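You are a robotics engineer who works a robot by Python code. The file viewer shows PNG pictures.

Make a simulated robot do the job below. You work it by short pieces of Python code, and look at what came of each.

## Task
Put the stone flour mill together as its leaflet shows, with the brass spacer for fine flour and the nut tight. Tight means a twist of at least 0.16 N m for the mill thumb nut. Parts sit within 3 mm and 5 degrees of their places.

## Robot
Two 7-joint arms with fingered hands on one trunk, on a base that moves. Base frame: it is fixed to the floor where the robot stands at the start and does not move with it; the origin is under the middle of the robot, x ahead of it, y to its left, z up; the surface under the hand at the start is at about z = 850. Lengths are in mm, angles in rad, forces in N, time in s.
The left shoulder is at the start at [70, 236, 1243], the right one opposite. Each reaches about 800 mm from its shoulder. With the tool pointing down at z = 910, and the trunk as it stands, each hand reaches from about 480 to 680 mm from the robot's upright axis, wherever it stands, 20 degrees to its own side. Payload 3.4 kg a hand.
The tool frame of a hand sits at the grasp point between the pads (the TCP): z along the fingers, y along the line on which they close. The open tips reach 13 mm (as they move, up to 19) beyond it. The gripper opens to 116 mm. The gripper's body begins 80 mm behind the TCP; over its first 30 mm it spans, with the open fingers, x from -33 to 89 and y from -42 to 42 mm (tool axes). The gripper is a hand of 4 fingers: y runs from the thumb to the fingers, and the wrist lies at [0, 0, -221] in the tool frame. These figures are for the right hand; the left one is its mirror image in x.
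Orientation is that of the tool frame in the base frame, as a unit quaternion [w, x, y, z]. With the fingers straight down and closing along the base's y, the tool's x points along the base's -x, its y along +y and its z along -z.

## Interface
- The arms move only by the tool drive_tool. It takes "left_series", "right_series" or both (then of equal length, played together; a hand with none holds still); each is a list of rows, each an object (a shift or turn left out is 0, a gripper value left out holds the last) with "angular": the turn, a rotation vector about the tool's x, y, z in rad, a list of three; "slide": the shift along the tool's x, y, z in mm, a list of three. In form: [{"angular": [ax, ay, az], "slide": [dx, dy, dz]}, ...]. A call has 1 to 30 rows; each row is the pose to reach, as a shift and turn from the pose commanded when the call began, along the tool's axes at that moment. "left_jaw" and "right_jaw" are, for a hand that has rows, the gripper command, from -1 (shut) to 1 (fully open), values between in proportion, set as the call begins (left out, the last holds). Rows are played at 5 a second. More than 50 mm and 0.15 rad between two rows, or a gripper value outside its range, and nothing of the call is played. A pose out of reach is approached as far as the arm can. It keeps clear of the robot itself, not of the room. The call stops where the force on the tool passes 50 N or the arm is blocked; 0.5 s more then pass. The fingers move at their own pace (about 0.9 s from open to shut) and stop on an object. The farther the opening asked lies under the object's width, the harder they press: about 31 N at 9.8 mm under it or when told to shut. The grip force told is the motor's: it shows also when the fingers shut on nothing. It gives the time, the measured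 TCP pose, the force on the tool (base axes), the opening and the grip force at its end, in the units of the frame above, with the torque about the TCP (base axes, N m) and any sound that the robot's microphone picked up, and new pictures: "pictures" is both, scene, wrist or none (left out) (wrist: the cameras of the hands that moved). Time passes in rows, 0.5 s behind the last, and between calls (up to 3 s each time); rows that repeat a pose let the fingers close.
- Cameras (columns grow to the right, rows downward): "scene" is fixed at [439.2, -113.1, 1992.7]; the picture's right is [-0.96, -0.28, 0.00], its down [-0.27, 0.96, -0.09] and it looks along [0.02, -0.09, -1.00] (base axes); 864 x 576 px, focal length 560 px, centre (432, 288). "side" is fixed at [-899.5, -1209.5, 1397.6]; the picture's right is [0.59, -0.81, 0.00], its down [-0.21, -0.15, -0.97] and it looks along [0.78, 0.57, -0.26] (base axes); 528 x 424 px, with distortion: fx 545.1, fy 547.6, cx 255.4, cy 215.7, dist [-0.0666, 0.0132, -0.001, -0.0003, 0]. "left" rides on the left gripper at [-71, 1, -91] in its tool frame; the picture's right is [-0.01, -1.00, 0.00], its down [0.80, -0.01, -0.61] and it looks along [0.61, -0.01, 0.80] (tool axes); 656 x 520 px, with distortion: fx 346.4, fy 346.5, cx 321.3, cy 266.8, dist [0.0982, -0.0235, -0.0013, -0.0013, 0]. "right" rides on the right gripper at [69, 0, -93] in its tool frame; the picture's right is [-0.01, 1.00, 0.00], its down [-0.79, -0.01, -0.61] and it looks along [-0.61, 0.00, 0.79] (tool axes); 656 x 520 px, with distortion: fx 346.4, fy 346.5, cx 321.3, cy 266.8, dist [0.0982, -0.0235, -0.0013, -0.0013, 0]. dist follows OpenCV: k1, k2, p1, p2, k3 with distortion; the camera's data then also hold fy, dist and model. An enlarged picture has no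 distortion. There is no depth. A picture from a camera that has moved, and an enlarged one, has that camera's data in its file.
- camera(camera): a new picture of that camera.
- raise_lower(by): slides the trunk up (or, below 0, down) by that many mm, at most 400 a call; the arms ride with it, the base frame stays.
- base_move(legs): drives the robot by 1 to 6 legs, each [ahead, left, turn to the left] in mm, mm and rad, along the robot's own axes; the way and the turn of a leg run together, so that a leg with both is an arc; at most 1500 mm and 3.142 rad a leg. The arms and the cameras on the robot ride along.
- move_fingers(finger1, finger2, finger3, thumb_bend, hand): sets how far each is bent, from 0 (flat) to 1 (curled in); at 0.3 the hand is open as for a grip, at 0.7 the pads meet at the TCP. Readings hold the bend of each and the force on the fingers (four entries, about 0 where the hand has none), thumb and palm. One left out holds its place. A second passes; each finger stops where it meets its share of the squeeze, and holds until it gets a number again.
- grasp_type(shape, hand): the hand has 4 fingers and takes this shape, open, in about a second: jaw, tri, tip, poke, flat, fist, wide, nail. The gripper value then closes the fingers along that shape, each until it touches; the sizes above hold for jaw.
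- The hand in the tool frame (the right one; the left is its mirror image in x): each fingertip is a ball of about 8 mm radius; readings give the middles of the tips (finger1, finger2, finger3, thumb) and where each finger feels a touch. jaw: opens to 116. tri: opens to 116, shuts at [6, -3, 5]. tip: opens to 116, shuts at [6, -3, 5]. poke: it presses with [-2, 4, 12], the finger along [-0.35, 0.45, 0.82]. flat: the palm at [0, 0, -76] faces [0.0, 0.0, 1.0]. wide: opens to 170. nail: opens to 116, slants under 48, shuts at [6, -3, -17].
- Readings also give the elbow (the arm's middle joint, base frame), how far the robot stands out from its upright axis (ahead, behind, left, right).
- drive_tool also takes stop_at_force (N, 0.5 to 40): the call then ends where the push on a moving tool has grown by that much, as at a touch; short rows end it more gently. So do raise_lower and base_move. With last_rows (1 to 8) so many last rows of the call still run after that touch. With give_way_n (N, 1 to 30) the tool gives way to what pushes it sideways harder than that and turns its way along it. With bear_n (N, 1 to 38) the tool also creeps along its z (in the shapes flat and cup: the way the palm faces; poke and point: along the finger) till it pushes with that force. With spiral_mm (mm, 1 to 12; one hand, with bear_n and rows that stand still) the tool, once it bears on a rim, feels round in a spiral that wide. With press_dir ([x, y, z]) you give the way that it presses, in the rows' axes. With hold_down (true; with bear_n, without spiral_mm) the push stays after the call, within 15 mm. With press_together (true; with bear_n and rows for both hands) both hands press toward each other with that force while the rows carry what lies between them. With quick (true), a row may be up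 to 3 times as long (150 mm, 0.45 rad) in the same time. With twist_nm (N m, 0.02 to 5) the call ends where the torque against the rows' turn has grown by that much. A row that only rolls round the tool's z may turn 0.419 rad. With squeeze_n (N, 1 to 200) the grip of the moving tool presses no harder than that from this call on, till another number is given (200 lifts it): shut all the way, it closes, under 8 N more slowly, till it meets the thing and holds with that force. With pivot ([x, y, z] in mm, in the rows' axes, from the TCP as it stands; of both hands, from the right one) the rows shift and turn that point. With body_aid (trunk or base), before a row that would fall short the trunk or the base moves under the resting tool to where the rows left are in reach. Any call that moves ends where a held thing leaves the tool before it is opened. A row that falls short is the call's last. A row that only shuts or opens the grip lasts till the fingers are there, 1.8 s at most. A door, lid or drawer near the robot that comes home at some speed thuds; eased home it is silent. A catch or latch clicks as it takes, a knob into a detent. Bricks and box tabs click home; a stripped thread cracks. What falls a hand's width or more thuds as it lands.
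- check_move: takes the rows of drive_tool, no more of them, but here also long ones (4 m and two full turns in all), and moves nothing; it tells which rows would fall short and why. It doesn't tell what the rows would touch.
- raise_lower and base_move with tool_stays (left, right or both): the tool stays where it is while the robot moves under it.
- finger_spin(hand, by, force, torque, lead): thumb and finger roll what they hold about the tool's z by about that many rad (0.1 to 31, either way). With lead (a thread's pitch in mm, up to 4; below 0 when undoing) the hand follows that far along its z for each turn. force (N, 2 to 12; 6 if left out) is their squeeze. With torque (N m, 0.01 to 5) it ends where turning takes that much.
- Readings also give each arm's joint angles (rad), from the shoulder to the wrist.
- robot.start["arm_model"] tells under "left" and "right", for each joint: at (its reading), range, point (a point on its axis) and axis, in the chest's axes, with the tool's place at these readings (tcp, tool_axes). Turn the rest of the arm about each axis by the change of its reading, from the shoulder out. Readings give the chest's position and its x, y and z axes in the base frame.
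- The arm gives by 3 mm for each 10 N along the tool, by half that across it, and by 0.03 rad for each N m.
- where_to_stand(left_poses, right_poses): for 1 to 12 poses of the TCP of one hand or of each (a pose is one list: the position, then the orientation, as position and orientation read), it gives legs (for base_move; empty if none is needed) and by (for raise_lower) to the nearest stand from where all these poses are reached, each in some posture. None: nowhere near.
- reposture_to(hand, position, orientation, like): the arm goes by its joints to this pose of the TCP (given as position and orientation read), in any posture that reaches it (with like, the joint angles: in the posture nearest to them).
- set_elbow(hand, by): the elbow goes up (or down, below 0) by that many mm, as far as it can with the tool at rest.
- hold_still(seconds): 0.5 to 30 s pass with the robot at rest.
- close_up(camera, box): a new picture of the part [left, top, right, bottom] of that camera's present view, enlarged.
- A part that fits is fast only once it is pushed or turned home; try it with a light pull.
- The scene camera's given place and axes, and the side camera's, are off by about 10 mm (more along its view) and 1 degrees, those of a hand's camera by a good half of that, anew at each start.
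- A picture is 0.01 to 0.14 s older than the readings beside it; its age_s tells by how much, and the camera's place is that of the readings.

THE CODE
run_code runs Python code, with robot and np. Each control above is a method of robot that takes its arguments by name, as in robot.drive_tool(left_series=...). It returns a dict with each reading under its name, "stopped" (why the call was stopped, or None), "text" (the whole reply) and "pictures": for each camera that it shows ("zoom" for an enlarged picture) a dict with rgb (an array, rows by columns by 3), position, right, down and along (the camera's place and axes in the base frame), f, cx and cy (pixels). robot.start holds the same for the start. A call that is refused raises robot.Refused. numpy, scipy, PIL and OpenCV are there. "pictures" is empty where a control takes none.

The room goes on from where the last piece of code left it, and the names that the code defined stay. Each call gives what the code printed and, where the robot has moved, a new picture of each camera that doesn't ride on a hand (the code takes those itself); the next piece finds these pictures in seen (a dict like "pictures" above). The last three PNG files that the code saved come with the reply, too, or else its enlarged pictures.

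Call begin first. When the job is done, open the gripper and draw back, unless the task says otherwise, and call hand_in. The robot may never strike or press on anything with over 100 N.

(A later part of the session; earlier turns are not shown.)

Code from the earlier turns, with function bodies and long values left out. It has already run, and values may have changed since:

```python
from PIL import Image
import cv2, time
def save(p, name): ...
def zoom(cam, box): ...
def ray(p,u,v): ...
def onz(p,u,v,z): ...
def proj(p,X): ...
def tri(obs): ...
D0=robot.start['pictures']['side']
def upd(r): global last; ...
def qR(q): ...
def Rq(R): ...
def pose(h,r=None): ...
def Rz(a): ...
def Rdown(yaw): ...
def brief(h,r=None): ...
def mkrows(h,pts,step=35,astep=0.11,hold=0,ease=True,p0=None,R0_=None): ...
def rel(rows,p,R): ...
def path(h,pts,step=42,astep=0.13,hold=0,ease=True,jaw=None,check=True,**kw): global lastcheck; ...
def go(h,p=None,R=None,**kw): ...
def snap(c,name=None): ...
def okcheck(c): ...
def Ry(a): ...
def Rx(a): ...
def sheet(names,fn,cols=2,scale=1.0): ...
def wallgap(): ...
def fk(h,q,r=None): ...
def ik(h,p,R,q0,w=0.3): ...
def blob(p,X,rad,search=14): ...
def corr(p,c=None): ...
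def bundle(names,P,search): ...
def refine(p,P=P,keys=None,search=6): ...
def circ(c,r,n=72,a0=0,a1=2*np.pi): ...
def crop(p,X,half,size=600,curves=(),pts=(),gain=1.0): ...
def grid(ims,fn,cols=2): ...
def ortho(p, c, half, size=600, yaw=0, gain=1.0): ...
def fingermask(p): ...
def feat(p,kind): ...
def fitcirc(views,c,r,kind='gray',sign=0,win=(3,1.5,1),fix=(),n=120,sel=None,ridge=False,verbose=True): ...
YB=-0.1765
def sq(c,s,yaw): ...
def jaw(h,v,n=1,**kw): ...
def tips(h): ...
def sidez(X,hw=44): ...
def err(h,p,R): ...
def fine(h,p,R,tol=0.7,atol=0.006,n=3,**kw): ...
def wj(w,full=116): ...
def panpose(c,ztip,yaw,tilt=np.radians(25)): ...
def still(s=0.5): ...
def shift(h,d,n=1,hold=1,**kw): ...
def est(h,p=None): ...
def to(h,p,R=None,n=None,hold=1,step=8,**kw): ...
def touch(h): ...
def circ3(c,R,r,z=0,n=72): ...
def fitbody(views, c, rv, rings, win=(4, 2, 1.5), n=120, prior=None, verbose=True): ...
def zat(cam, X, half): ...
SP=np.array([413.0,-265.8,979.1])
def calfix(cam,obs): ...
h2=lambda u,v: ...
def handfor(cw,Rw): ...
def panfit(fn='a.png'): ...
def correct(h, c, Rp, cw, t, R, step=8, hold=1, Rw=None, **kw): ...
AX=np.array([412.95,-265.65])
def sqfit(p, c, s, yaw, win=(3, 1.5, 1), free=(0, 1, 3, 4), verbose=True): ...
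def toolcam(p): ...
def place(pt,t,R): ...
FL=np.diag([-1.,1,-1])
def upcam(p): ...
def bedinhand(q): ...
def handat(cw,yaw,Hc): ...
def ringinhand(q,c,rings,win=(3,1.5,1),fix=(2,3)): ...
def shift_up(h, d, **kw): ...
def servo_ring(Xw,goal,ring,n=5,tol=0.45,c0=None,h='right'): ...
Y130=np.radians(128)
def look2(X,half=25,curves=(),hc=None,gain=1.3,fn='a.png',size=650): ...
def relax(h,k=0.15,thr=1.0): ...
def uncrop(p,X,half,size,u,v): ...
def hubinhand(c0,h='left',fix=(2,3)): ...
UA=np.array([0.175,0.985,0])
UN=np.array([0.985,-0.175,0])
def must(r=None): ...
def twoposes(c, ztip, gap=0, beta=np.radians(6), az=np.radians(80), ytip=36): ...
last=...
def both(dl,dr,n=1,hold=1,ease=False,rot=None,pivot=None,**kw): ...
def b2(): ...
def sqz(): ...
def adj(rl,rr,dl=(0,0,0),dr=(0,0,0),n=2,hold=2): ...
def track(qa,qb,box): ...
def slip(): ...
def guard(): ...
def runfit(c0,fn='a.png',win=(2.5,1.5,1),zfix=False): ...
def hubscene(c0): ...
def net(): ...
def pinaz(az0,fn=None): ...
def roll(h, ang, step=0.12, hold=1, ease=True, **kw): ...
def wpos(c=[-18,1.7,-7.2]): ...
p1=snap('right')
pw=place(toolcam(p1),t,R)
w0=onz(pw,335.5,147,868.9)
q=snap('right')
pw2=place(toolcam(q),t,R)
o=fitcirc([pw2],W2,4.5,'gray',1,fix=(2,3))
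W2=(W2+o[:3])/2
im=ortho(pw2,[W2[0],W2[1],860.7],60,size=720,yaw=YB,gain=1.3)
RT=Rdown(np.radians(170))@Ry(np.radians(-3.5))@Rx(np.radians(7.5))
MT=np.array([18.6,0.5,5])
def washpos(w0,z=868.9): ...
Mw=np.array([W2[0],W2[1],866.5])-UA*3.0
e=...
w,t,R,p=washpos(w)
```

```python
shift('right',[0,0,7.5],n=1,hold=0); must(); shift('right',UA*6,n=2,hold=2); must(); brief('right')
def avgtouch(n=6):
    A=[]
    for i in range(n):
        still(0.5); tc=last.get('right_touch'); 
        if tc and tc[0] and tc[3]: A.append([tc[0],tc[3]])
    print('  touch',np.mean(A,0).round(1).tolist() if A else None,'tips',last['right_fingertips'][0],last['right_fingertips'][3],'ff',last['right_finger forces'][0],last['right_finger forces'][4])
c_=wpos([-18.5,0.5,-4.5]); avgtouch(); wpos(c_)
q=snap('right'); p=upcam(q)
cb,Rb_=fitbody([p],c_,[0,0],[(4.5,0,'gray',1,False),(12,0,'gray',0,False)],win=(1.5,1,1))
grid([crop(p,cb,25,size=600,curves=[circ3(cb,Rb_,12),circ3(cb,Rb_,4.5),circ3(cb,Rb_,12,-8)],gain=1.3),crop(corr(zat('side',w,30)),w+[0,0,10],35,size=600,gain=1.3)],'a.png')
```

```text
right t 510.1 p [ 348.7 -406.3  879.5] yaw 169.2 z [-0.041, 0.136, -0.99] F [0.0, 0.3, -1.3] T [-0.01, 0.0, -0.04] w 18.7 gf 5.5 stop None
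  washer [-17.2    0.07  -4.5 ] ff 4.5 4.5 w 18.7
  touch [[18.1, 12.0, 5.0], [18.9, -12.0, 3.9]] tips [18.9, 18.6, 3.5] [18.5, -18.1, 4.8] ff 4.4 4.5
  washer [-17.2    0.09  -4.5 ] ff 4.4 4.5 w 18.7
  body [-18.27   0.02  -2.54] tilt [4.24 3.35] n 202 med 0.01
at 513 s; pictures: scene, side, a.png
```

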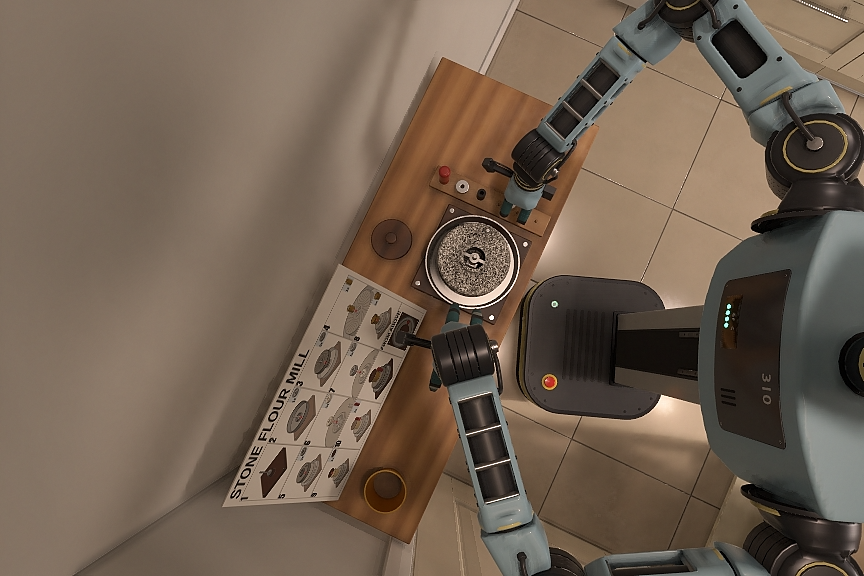

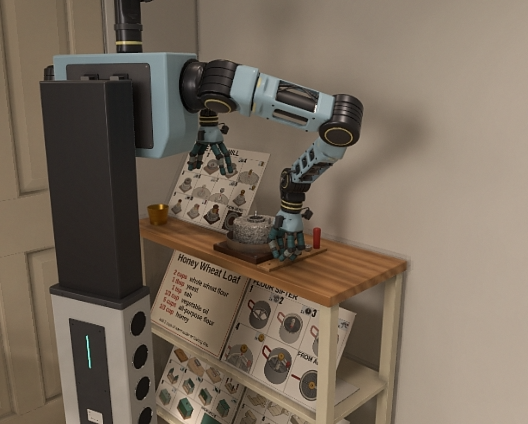

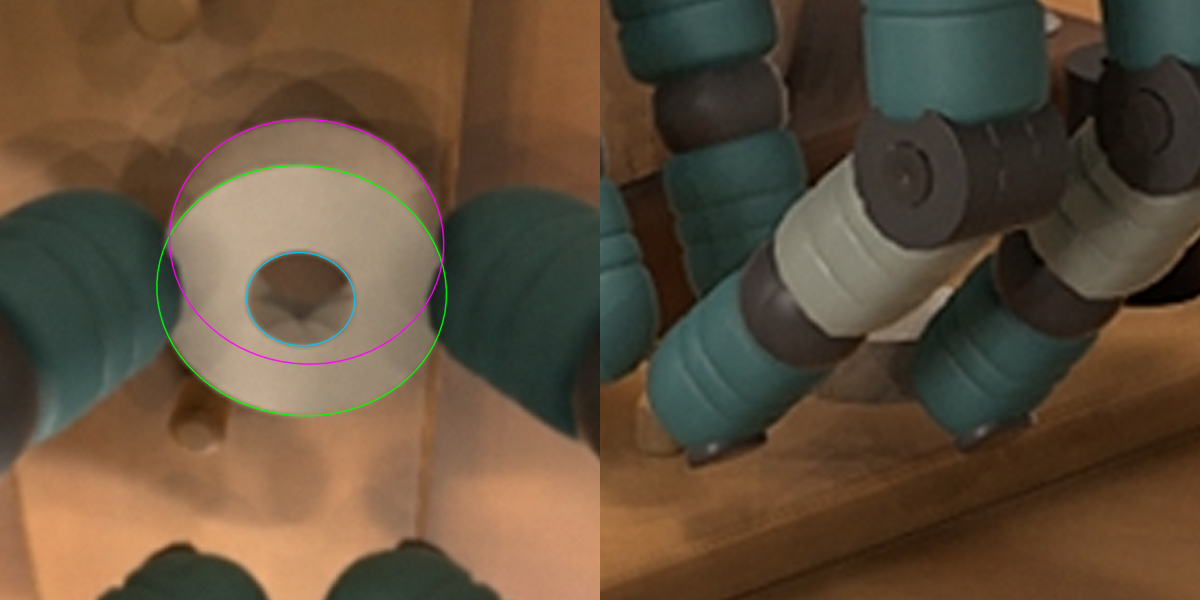

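```python
for k in range(3):
    for d in (UA*8,-UA*8): shift('right',d+[0,0,0],n=1,hold=0); must()
still(3); c2=wpos(c_)
if np.linalg.norm(c2-c_)<0.25:
    t,R=pose('right'); shift('right',[0,0,20],n=3,hold=0); must(); go('right',[t[0],t[1],1015],R,step=25); must()
    HW,RWb=cb.copy(),Rb_.copy()
    def handfor2(cw,yaw,Hc,Rb):
        Q=Rz(yaw)@Rb.T; return np.array(cw)-Q@Hc,Q@FL
    tg,Rt=handfor2([*AX,979+8+7],Y130,HW,RWb); print(tg)
    go('right',tg+[0,0,18],Rt,step=25); must(); to('right',tg,Rt); must(); brief('right'); wpos(c_)
    z,zr=look2([*AX,988],25,curves=[np.array([[*AX,900],[*AX,1050]])])
```

```text
washer [-17.2    0.09  -4.5 ] ff 4.5 4.6 w 18.7
[ 401.65 -251.52  997.59]
right t 526.4 p [ 401.9 -252.9  995.9] yaw 128.1 z [0.02, 0.092, -0.996] F [0.0, -0.3, 0.6] T [-0.02, 0.02, 0.03] w 18.7 gf 5.0 stop None
  washer [-17.28   0.14  -4.5 ] ff 4.5 4.5 w 18.7
at 526 s; pictures: scene, side, a.png
```

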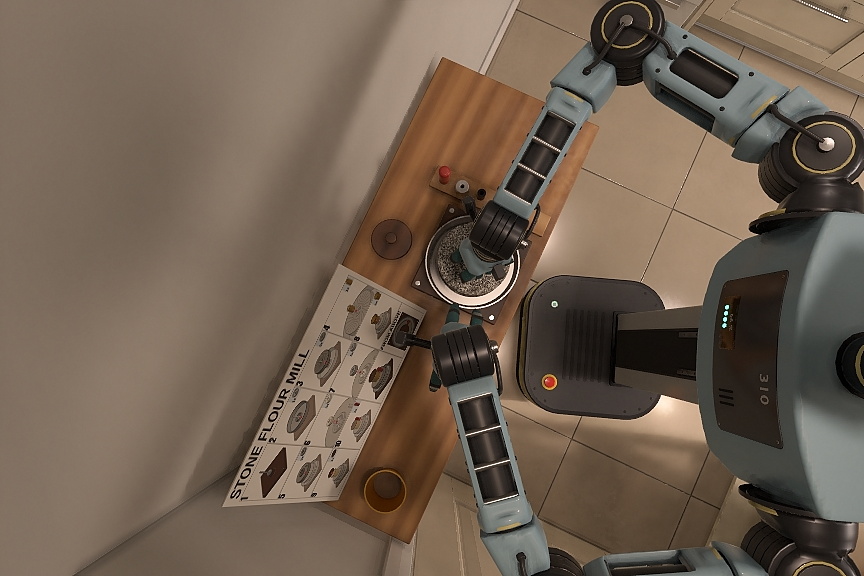

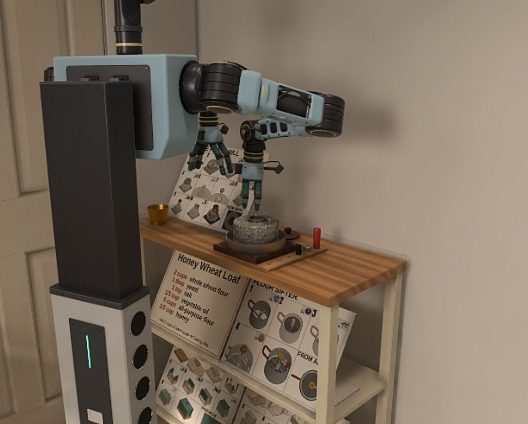

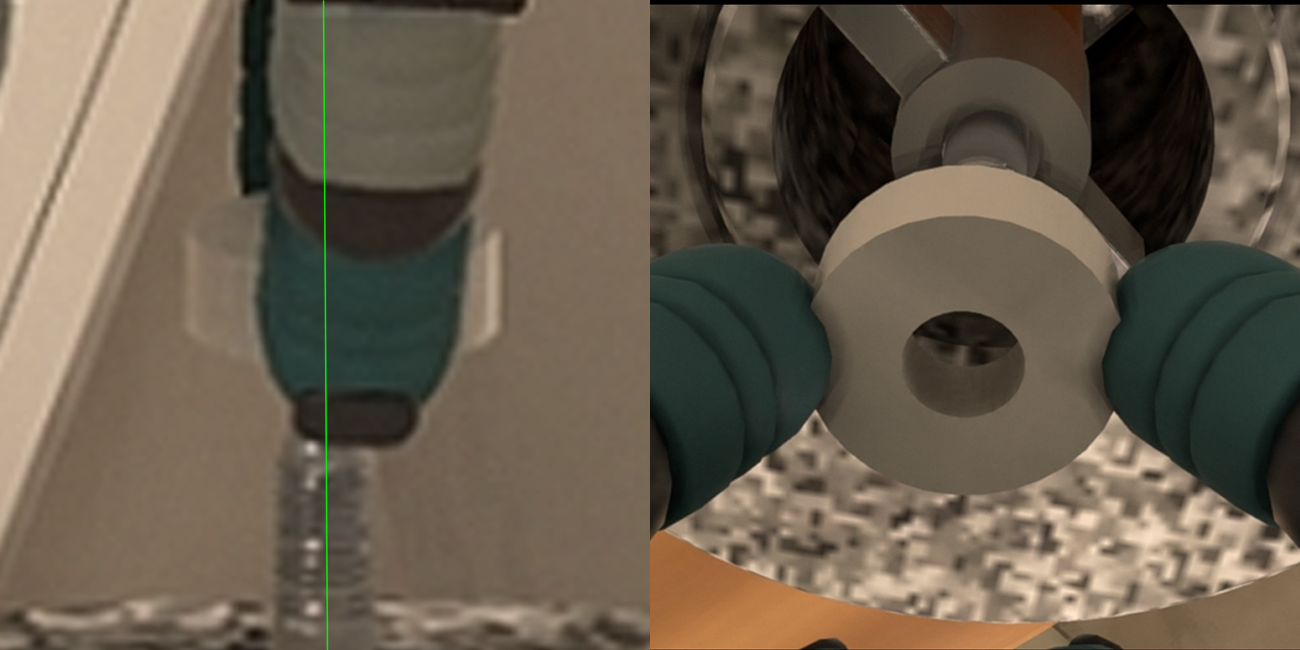

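```python
SR=np.array(corr(D0)['right']); _,dv=ray(corr(D0),*proj(corr(D0),SP)[0]); SL=np.cross(dv,[0,0,1.]); SL/=np.linalg.norm(SL); SV=np.cross([0,0,1.],SL); print(SL,SV)
def handoff(Hc,tgt,ring):
    q=snap('right'); t,R=est('right',q); p=place(toolcam(q),t,R)
    o=fitcirc([p],tgt,ring[0],ring[1],ring[2],win=(3,1.5,1),fix=(2,3),sel=ring[3]); w=t+R@FL@Hc
    e=o[:3]-w; print('  target - part: SL %.2f SV %.2f z %.1f'%(e@SL,e@SV,e[2])); return e,p,o
e,p,o=handoff(HW+RWb@[0,0,-8],[*AX,956.5],(9.45,'gray',0,'near'))
im=crop(p,o[:3],25,size=500,curves=[circ(o,9.45)],gain=1.5)
shift('right',-SL*1.3+SV*(e@SV)*0.9+[0,0,-3],n=2,hold=2,stop_at_force=2); must()
e,p,o=handoff(HW+RWb@[0,0,-8],[*AX,956.5],(9.45,'gray',0,'near'))
grid([im,crop(p,o[:3],25,size=500,curves=[circ(o,9.45)],gain=1.5)],'b.png')
z,zr=look2([*AX,985],25,curves=[np.array([[*AX,900],[*AX,1050]])])
```

```text
[ 0.58 -0.82  0.  ] [ 0.82  0.58 -0.  ]
  circle [ 412.77 -266.    956.5     9.45] n 48 med 0.08
  target - part: SL -0.29 SV -0.55 z -28.7
  circle [ 412.1  -265.77  956.5     9.45] n 47 med 0.09
  target - part: SL 0.24 SV 0.02 z -26.7
at 527 s; pictures: scene, side, b.png, a.png
```

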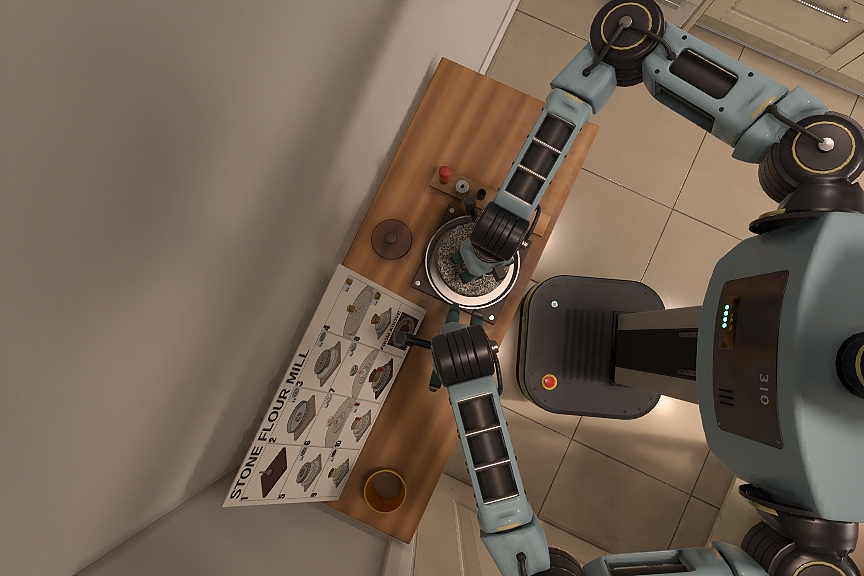

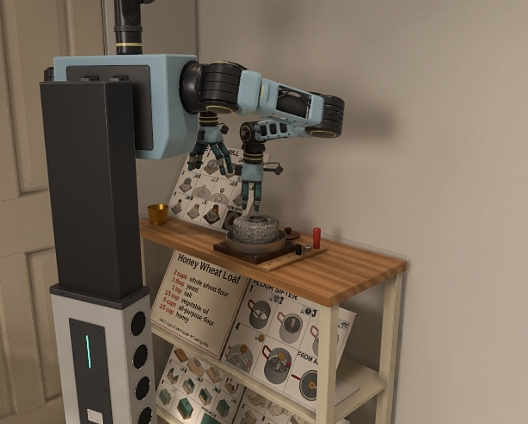

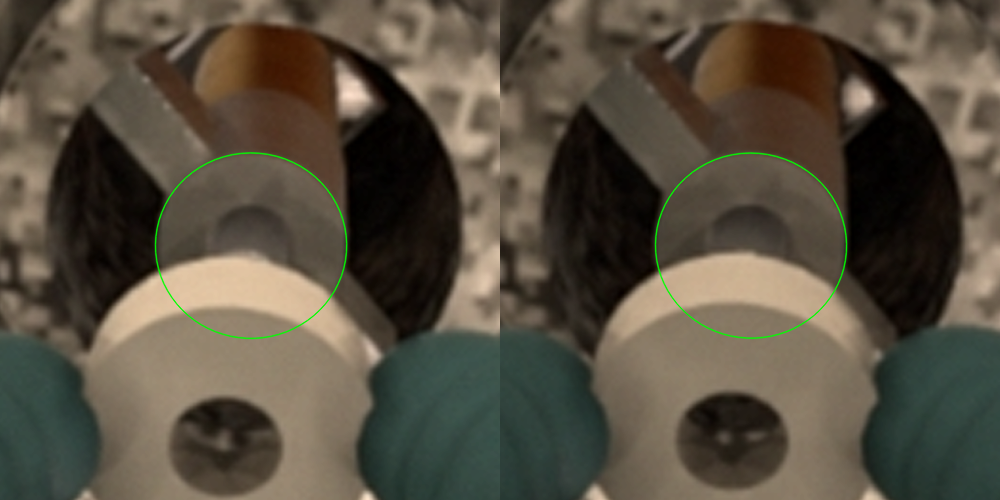

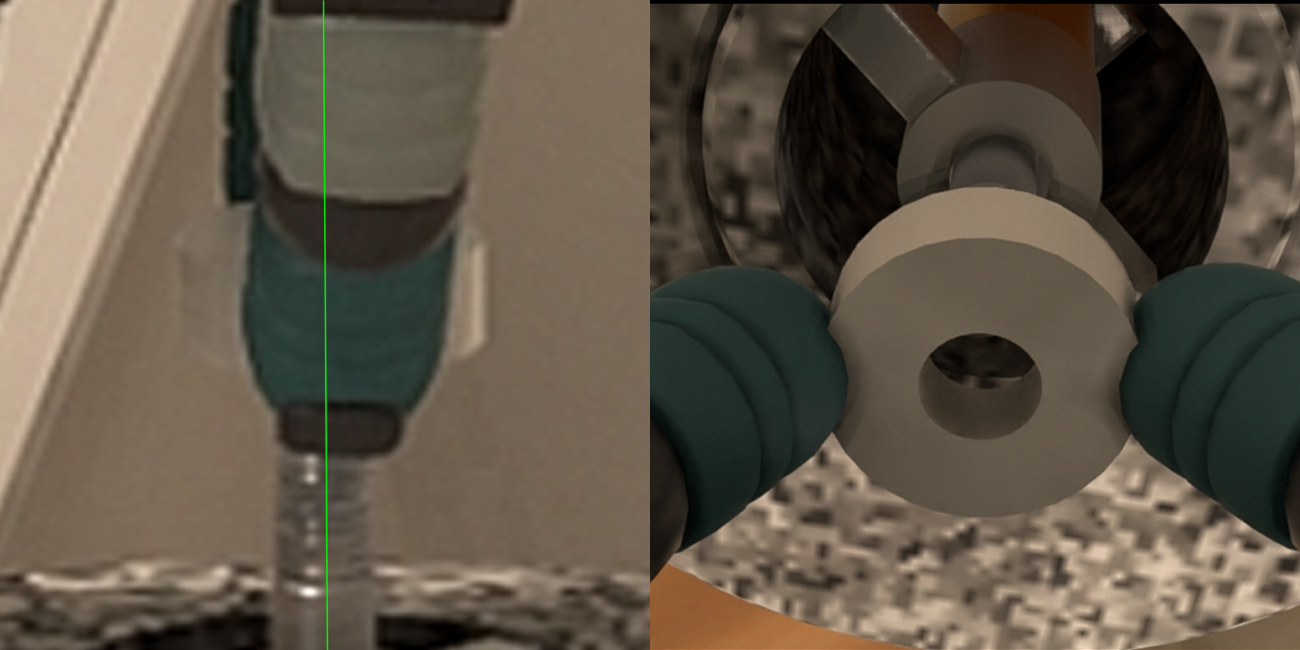

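```python
shift('right',-SL*0.3+[0,0,-12],n=10,hold=2,stop_at_force=2.5); brief('right'); touch('right')
z,zr=look2([*AX,975],25,fn='b.png')
if not last['stopped']:
    shift('right',[0,0,-15],n=10,hold=0,stop_at_force=2.5); brief('right'); touch('right')
    z,zr=look2([*AX,968],25)
```

```text
right t 530.0 p [ 401.9 -252.3  980.4] yaw 128.1 z [0.02, 0.092, -0.996] F [0.9, 0.3, 0.3] T [0.02, 0.03, -0.01] w 18.7 gf 5.4 stop None
   ff [4.4, 0.0, 0.1, 0.0, 4.6, 0.0] tips [[18.9, 18.6, 3.5], [-18.7, 10.9, 2.9], [-18.9, -10.3, 1.7], [18.5, -18.1, 4.8]]
    right_touch [[18.6, 11.6, 4.8], None, None, [19.3, -12.0, 3.7]]
right t 532.8 p [ 401.1 -251.7  967.2] yaw 128.1 z [0.02, 0.092, -0.996] F [-0.1, 0.3, 1.0] T [0.01, -0.01, -0.03] w 18.2 gf 5.2 stop stopped in row 10 (right hand): the force on the tool changed by as much as was asked; the commanded pose now lies on the row's line, as far along as the tool got
   ff [5.7, 0.0, 0.0, 0.0, 5.5, 0.1] tips [[18.9, 17.1, 4.2], [-18.7, 10.9, 2.9], [-18.9, -10.3, 1.7], [18.5, -18.1, 4.8]]
    right_touch [[19.4, 11.6, 4.0], None, None, [18.9, -12.1, 3.7]]
at 533 s; pictures: scene, side, b.png, a.png
```

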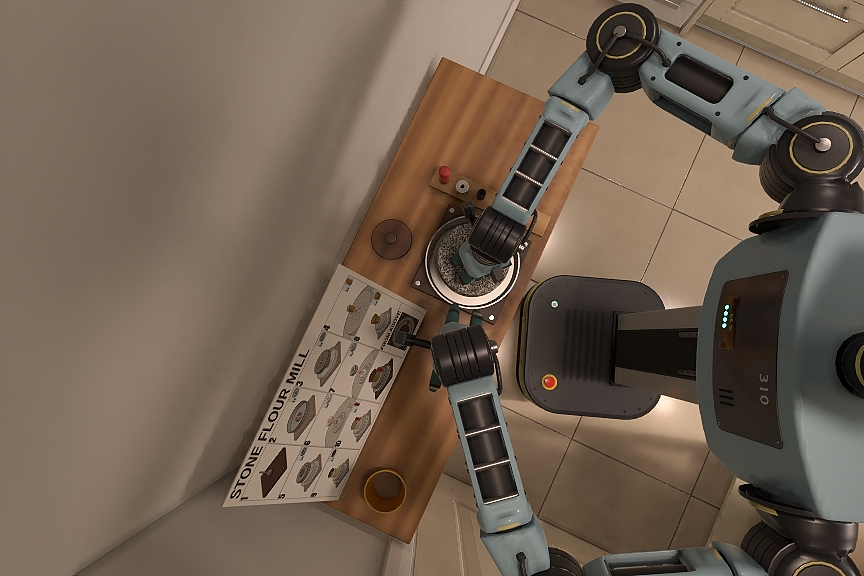

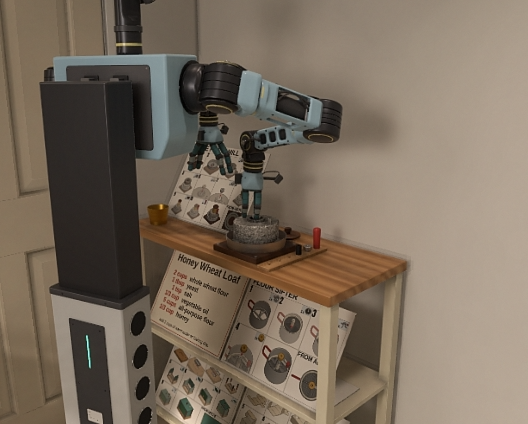

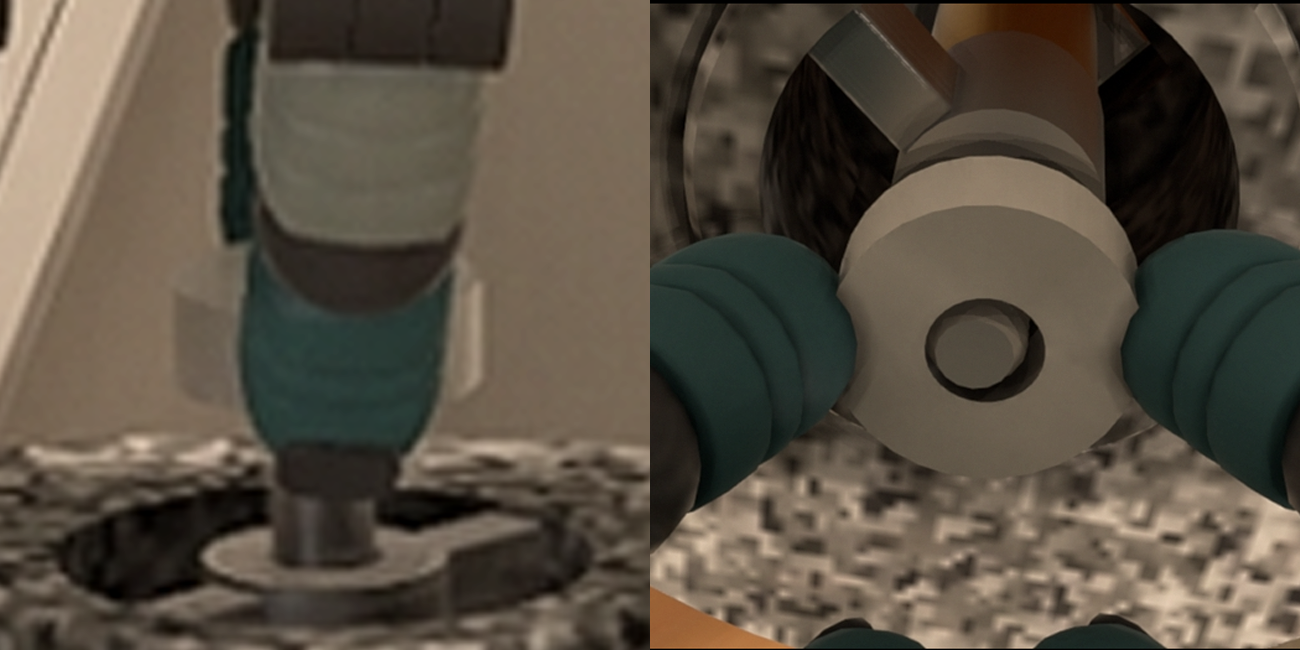

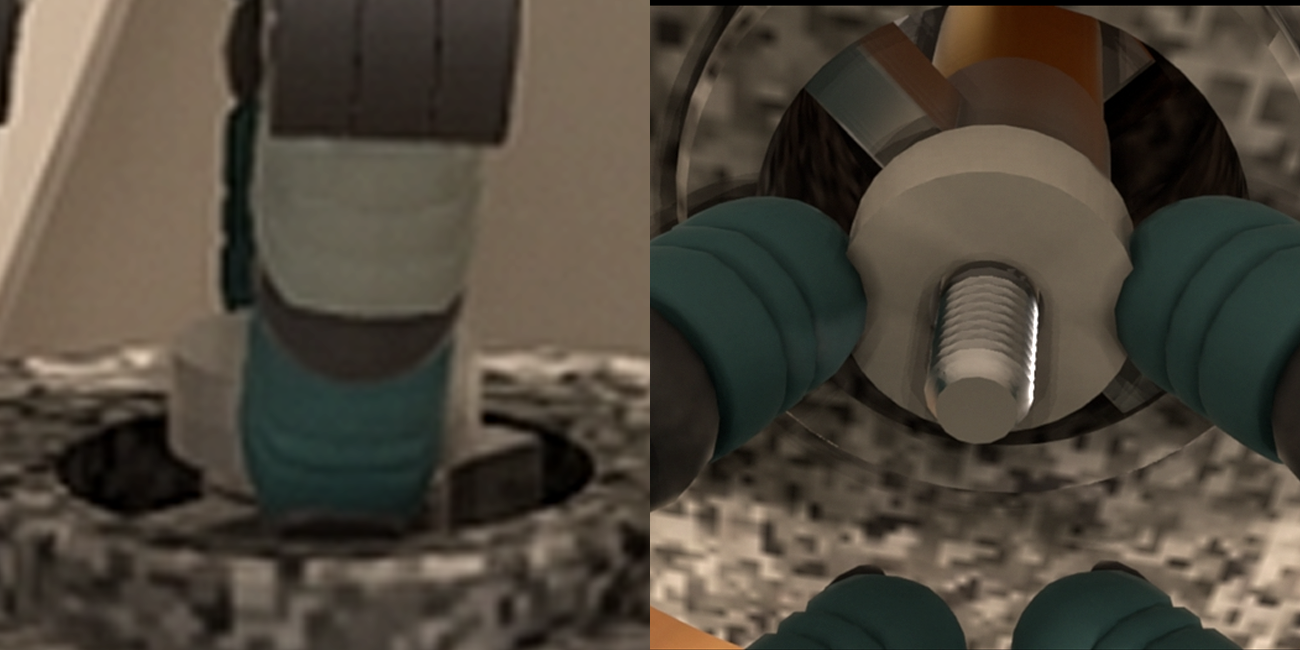

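```python
shift('right',[0,0,2.2],n=1,hold=1); jaw('right',wj(30),3); brief('right'); touch('right')
shift('right',[0,0,30],n=5,hold=0,stop_at_force=4); must()
go('right',[420,-400,1050],Rdown(np.radians(150))); must()
zd=corr(zat('side',[*AX,965],30)); zs=corr(zat('scene',[*AX,965],30))
cv=[circ([*AX,965],12),circ([*AX,957],12)]
grid([crop(zd,[*AX,965],35,size=600,curves=cv,gain=1.3),crop(zs,[*AX,965],70,size=600,gain=1.2)],'a.png'); pin=pinaz(np.radians(-101))
NUT=np.array([471.6,-414.4,877.9])
zd=corr(zat('side',NUT,30)); zs=corr(zat('scene',NUT,30))
grid([crop(zd,NUT-[0,0,5],22,size=600,gain=1.5),crop(zs,NUT,22,size=600,gain=1.2)],'b.png')
```

```text
right t 534.9 p [ 399.9 -250.7  971.2] yaw 128.0 z [0.022, 0.091, -0.996] F [0.4, 0.0, -0.7] T [0.01, -0.02, 0.0] w 30.6 gf 0.1 stop None
   ff [0.0, 0.0, 0.0, 0.0, 0.0, 0.1] tips [[19.4, 26.5, 5.2], [-19.3, 23.0, 4.1], [-19.1, -22.2, 5.3], [19.3, -22.7, 4.9]]
pin [ 401.6  -320.23  968.5 ] 55.74957099586375 -101.74231202329504
at 538 s; pictures: scene, side, a.png, b.png
```

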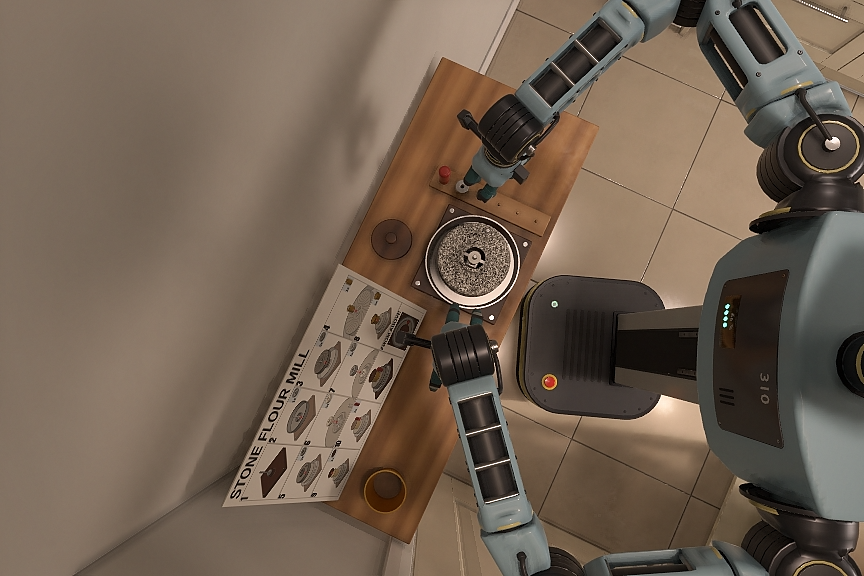

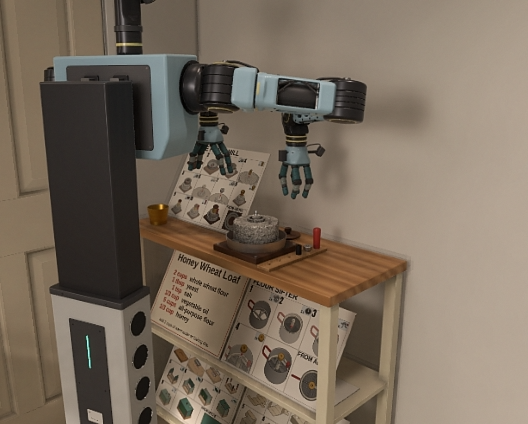

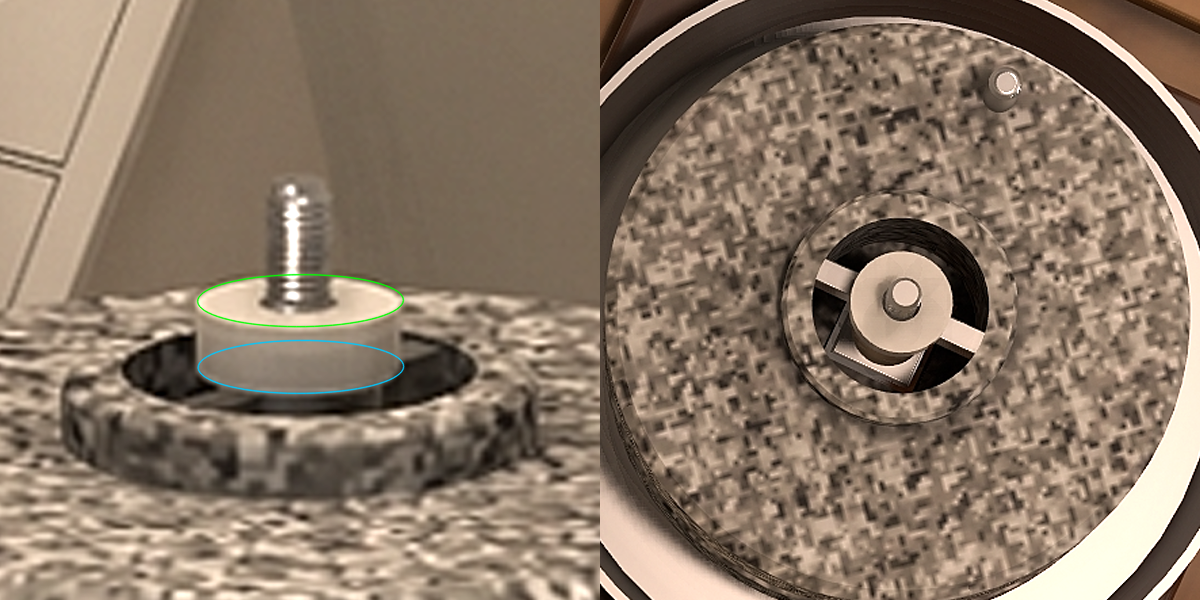

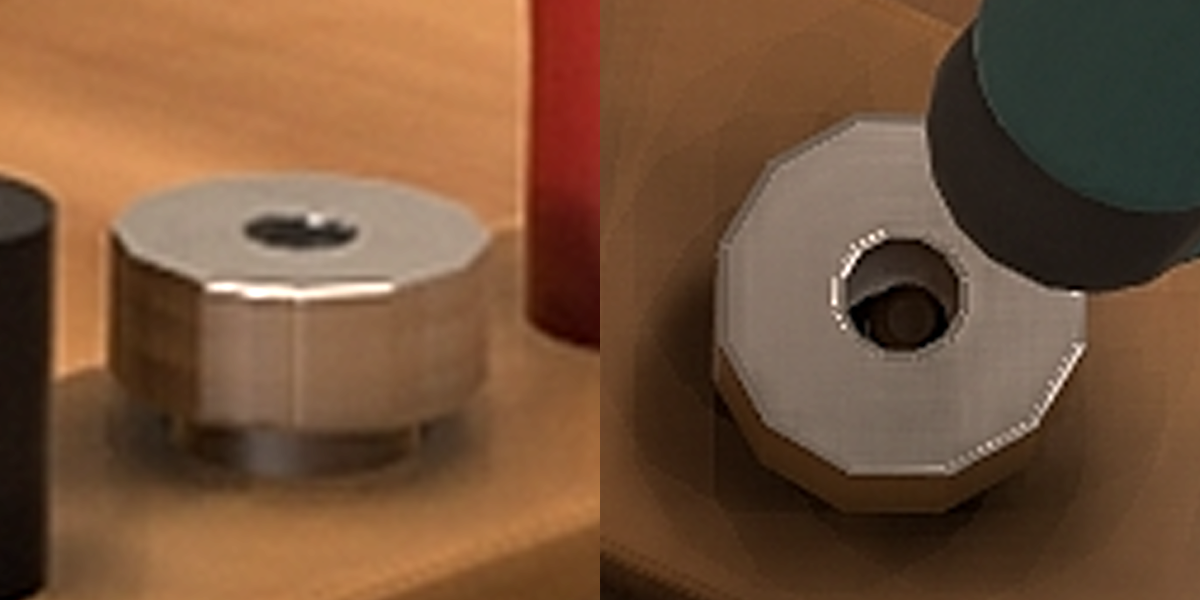

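```python
RN=Rdown(YB+np.pi); NT=np.array([471.6,-414.4,876.6])
jaw('right',wj(22),2,squeeze_n=200)
go('right',[NT[0],NT[1],990],RN); must(); go('right',[NT[0],NT[1],945],RN,step=15,hold=1); must()
def ringworld(X,r,sign=1,kind='gray',h='right',win=(3,1.5,1)):
    q=snap(h); t,R=est(h,q); p=place(toolcam(q),t,R)
    o=fitcirc([p],X,r,kind,sign,win=win,fix=(2,3),verbose=False); return o[:3],t,R,p
def centre_on(X,r,off,n=4,tol=0.5,sign=1,h='right',kind='gray'):
    for i in range(n):
        w,t,R,p=ringworld(X,r,sign,kind,h); e=(w-(t+R@off))*[1,1,0]; print('  ',w,t,e)
        if np.linalg.norm(e)<tol or i==n-1: break
        shift(h,e*0.85,n=1,hold=1)
    return w,t,R,p
w,t,R,p=centre_on(NT,4.2,np.array([0,0.4,0]),n=3)
im=crop(p,w,50,size=600,curves=[circ(w,4.2),circ(w,14)],gain=1.3)
shift('right',[0,0,-(t[2]-905)],n=8,hold=2,stop_at_force=2); must(); brief('right'); touch('right')
w,t,R,p=centre_on(NT,4.2,np.array([0,0.4,0]),n=3)
grid([im,crop(p,w,50,size=600,curves=[circ(w,4.2),circ(w,14)],gain=1.3)],'a.png'); save(zat('side',NT+[0,0,20],50),'b.png')
```

```text
[ 472.15 -414.36  876.6 ] [ 472.33 -413.73  944.83] [-0.11 -0.23 -0.  ]
right t 543.9 p [ 473.3 -414.   905.3] yaw 169.9 z [0.007, -0.009, -1.0] F [-1.3, 0.2, -0.3] T [0.01, -0.03, 0.0] w 21.5 gf 0.1 stop None
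   ff [0.0, 0.0, 0.0, 0.0, 0.1, 0.1] tips [[19.5, 19.4, 4.6], [-18.8, 19.1, 3.7], [-19.3, -18.1, 5.0], [19.7, -19.6, 4.8]]
   [ 472.73 -413.94  876.6 ] [ 472.55 -413.21  904.84] [ 0.25 -0.33 -0.  ]
at 544 s; pictures: scene, side, a.png, b.png
```

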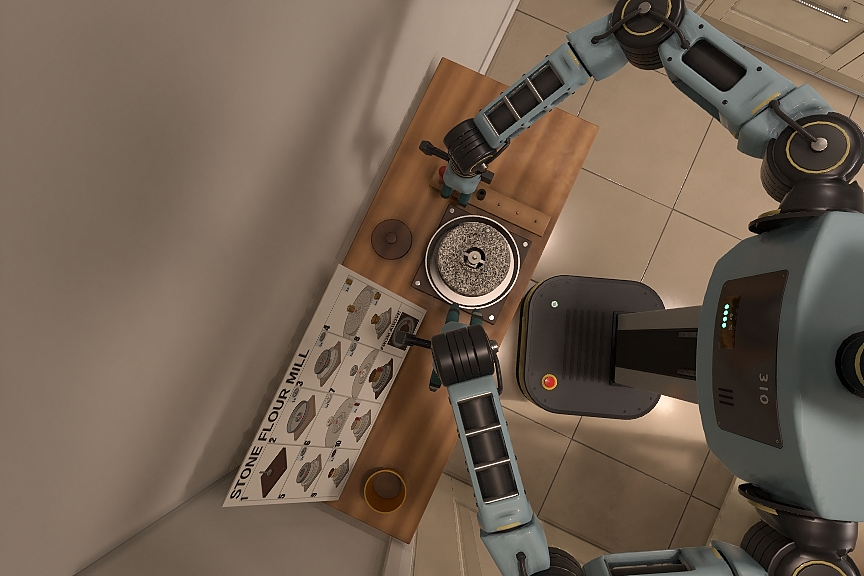

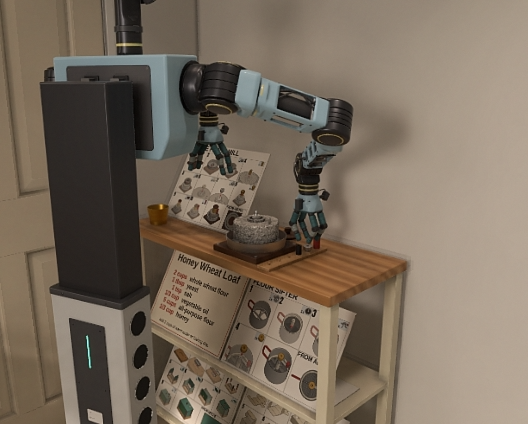

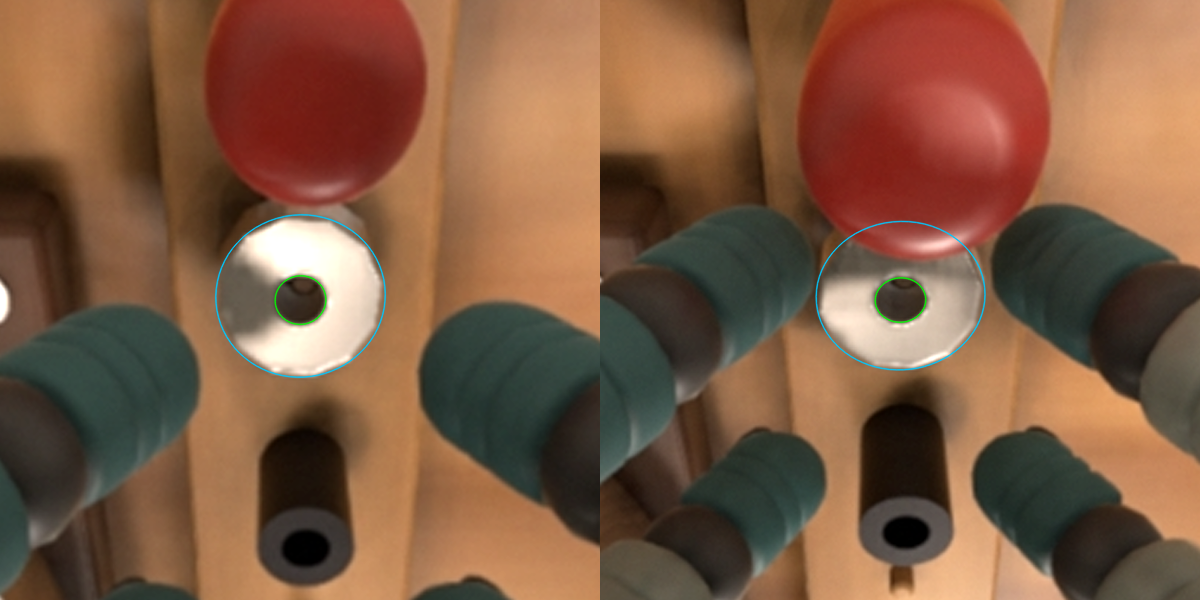

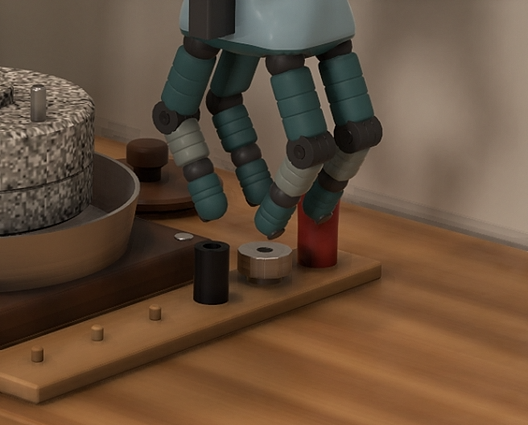

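```python
shift('right',[0.2,-0.2,-(t[2]-875.6)],n=10,hold=2,stop_at_force=2.5); brief('right'); touch('right'); must()
print(est('right')[0])
jaw('right',-1,5,squeeze_n=200); brief('right'); touch('right')
save(zat('side',NT+[0,0,15],30),'b.png'); save(snap('right'),'a.png')
```

```text
right t 546.5 p [ 471.2 -415.5  877.8] yaw 169.9 z [0.007, -0.009, -1.0] F [0.1, -0.2, 0.0] T [0.01, -0.01, -0.02] w 21.5 gf 0.1 stop None
   ff [0.0, 0.0, 0.1, 0.0, 0.0, 0.0] tips [[19.5, 19.4, 4.6], [-18.8, 19.1, 3.7], [-19.3, -18.1, 5.0], [19.7, -19.6, 4.8]]
[ 472.52 -415.    877.02]
right t 548.4 p [ 471.3 -415.4  877.8] yaw 169.9 z [0.007, -0.009, -1.0] F [0.1, -0.5, -0.2] T [0.0, -0.01, -0.04] w 0.0 gf 31.5 stop None
   ff [0.0, 0.0, 0.0, 0.0, 0.0, 0.0] tips [[18.8, 4.6, 3.9], [-19.2, 3.2, 2.0], [-18.9, -2.6, 2.5], [19.4, 0.3, 2.0]]
at 548 s; pictures: scene, side, b.png, a.png
```

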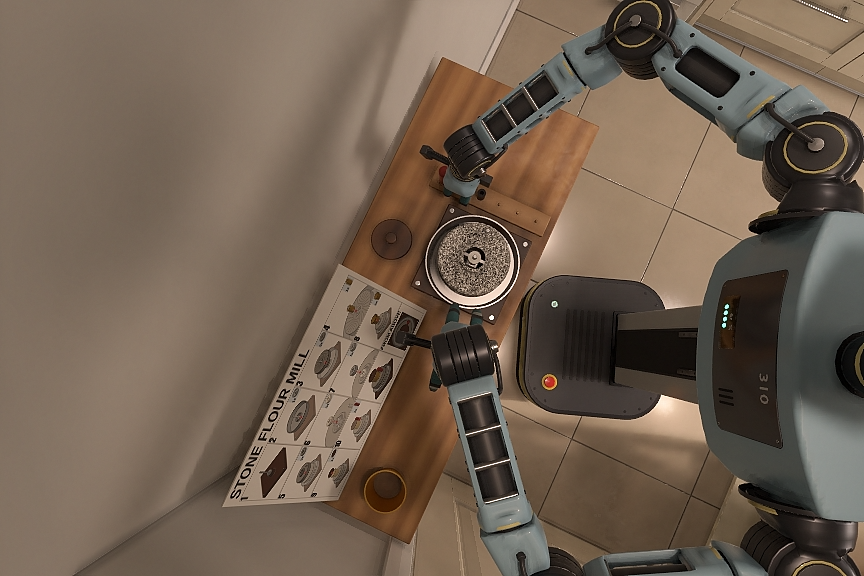

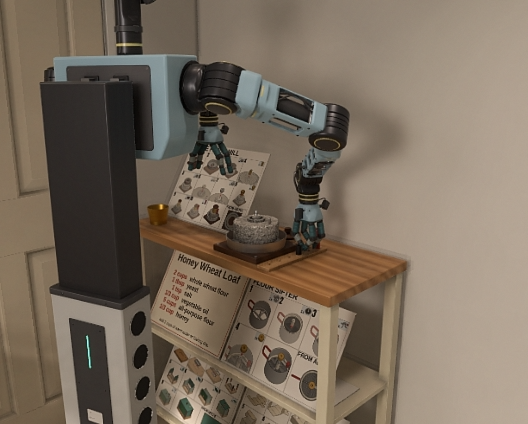

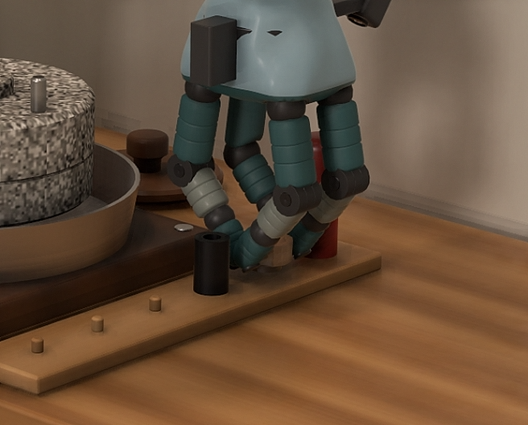

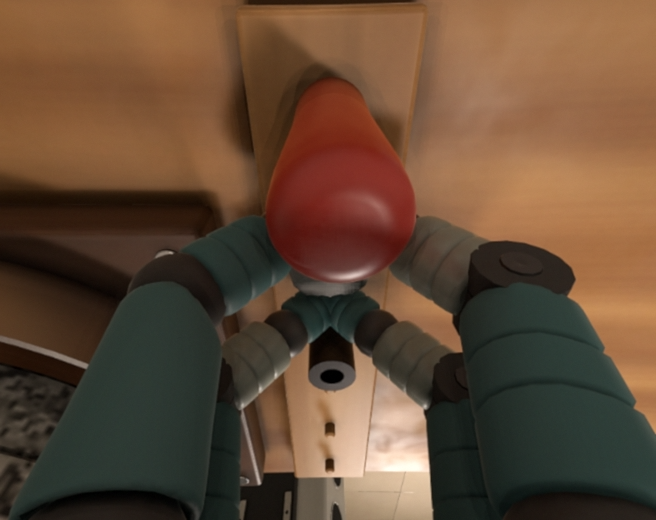

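```python
jaw('right',wj(31),3); print(tips('right'))
shift('right',[0,0,0.5]-UN*18.7,n=6,hold=2,stop_at_force=2.5); brief('right'); touch('right'); must()
w,t,R,p=centre_on(NT,4.2,np.array([18.8,0.4,0]),n=4)
print(t,last['right_bend'])
grid([crop(p,w,45,size=600,curves=[circ(w,4.2),circ(w,13.3)],gain=1.3),crop(corr(zat('side',NT,30)),NT+[-15,0,15],55,size=600,gain=1.3)],'a.png')
```

```text
[[ 18.8  25.9   4.5]
 [-19.1  25.8   5.7]
 [-19.3 -23.9   5.6]
 [ 17.7 -24.7   5. ]]
right t 552.1 p [ 453.6 -411.5  877.4] yaw 169.9 z [0.007, -0.007, -1.0] F [0.8, -0.7, -0.4] T [0.0, 0.01, -0.01] w 32.1 gf 0.1 stop None
   ff [3.9, 3.4, 0.0, 0.0, 0.1, 0.0] tips [[19.2, 23.7, 5.1], [-18.9, 23.7, 5.3], [-19.3, -23.9, 5.6], [17.7, -24.7, 5.0]]
    right_touch [[13.0, 23.1, 5.4], [-12.8, 22.8, 4.5], None, None]
   [ 471.94 -417.53  876.6 ] [ 454.66 -411.41  878.33] [-1.16 -2.44 -0.  ]
   [ 474.15 -413.91  876.6 ] [ 453.4  -412.74  878.66] [ 2.31  2.5  -0.  ]
   [ 472.05 -417.01  876.6 ] [ 455.31 -411.17  878.05] [-1.69 -2.15 -0.  ]
   [ 471.99 -417.42  876.6 ] [ 455.44 -411.86  878.13] [-1.89 -1.88 -0.  ]
[ 455.44 -411.86  878.13] [0.59, 0.59, 0.59, 0.59]
at 555 s; pictures: scene, side, a.png
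```

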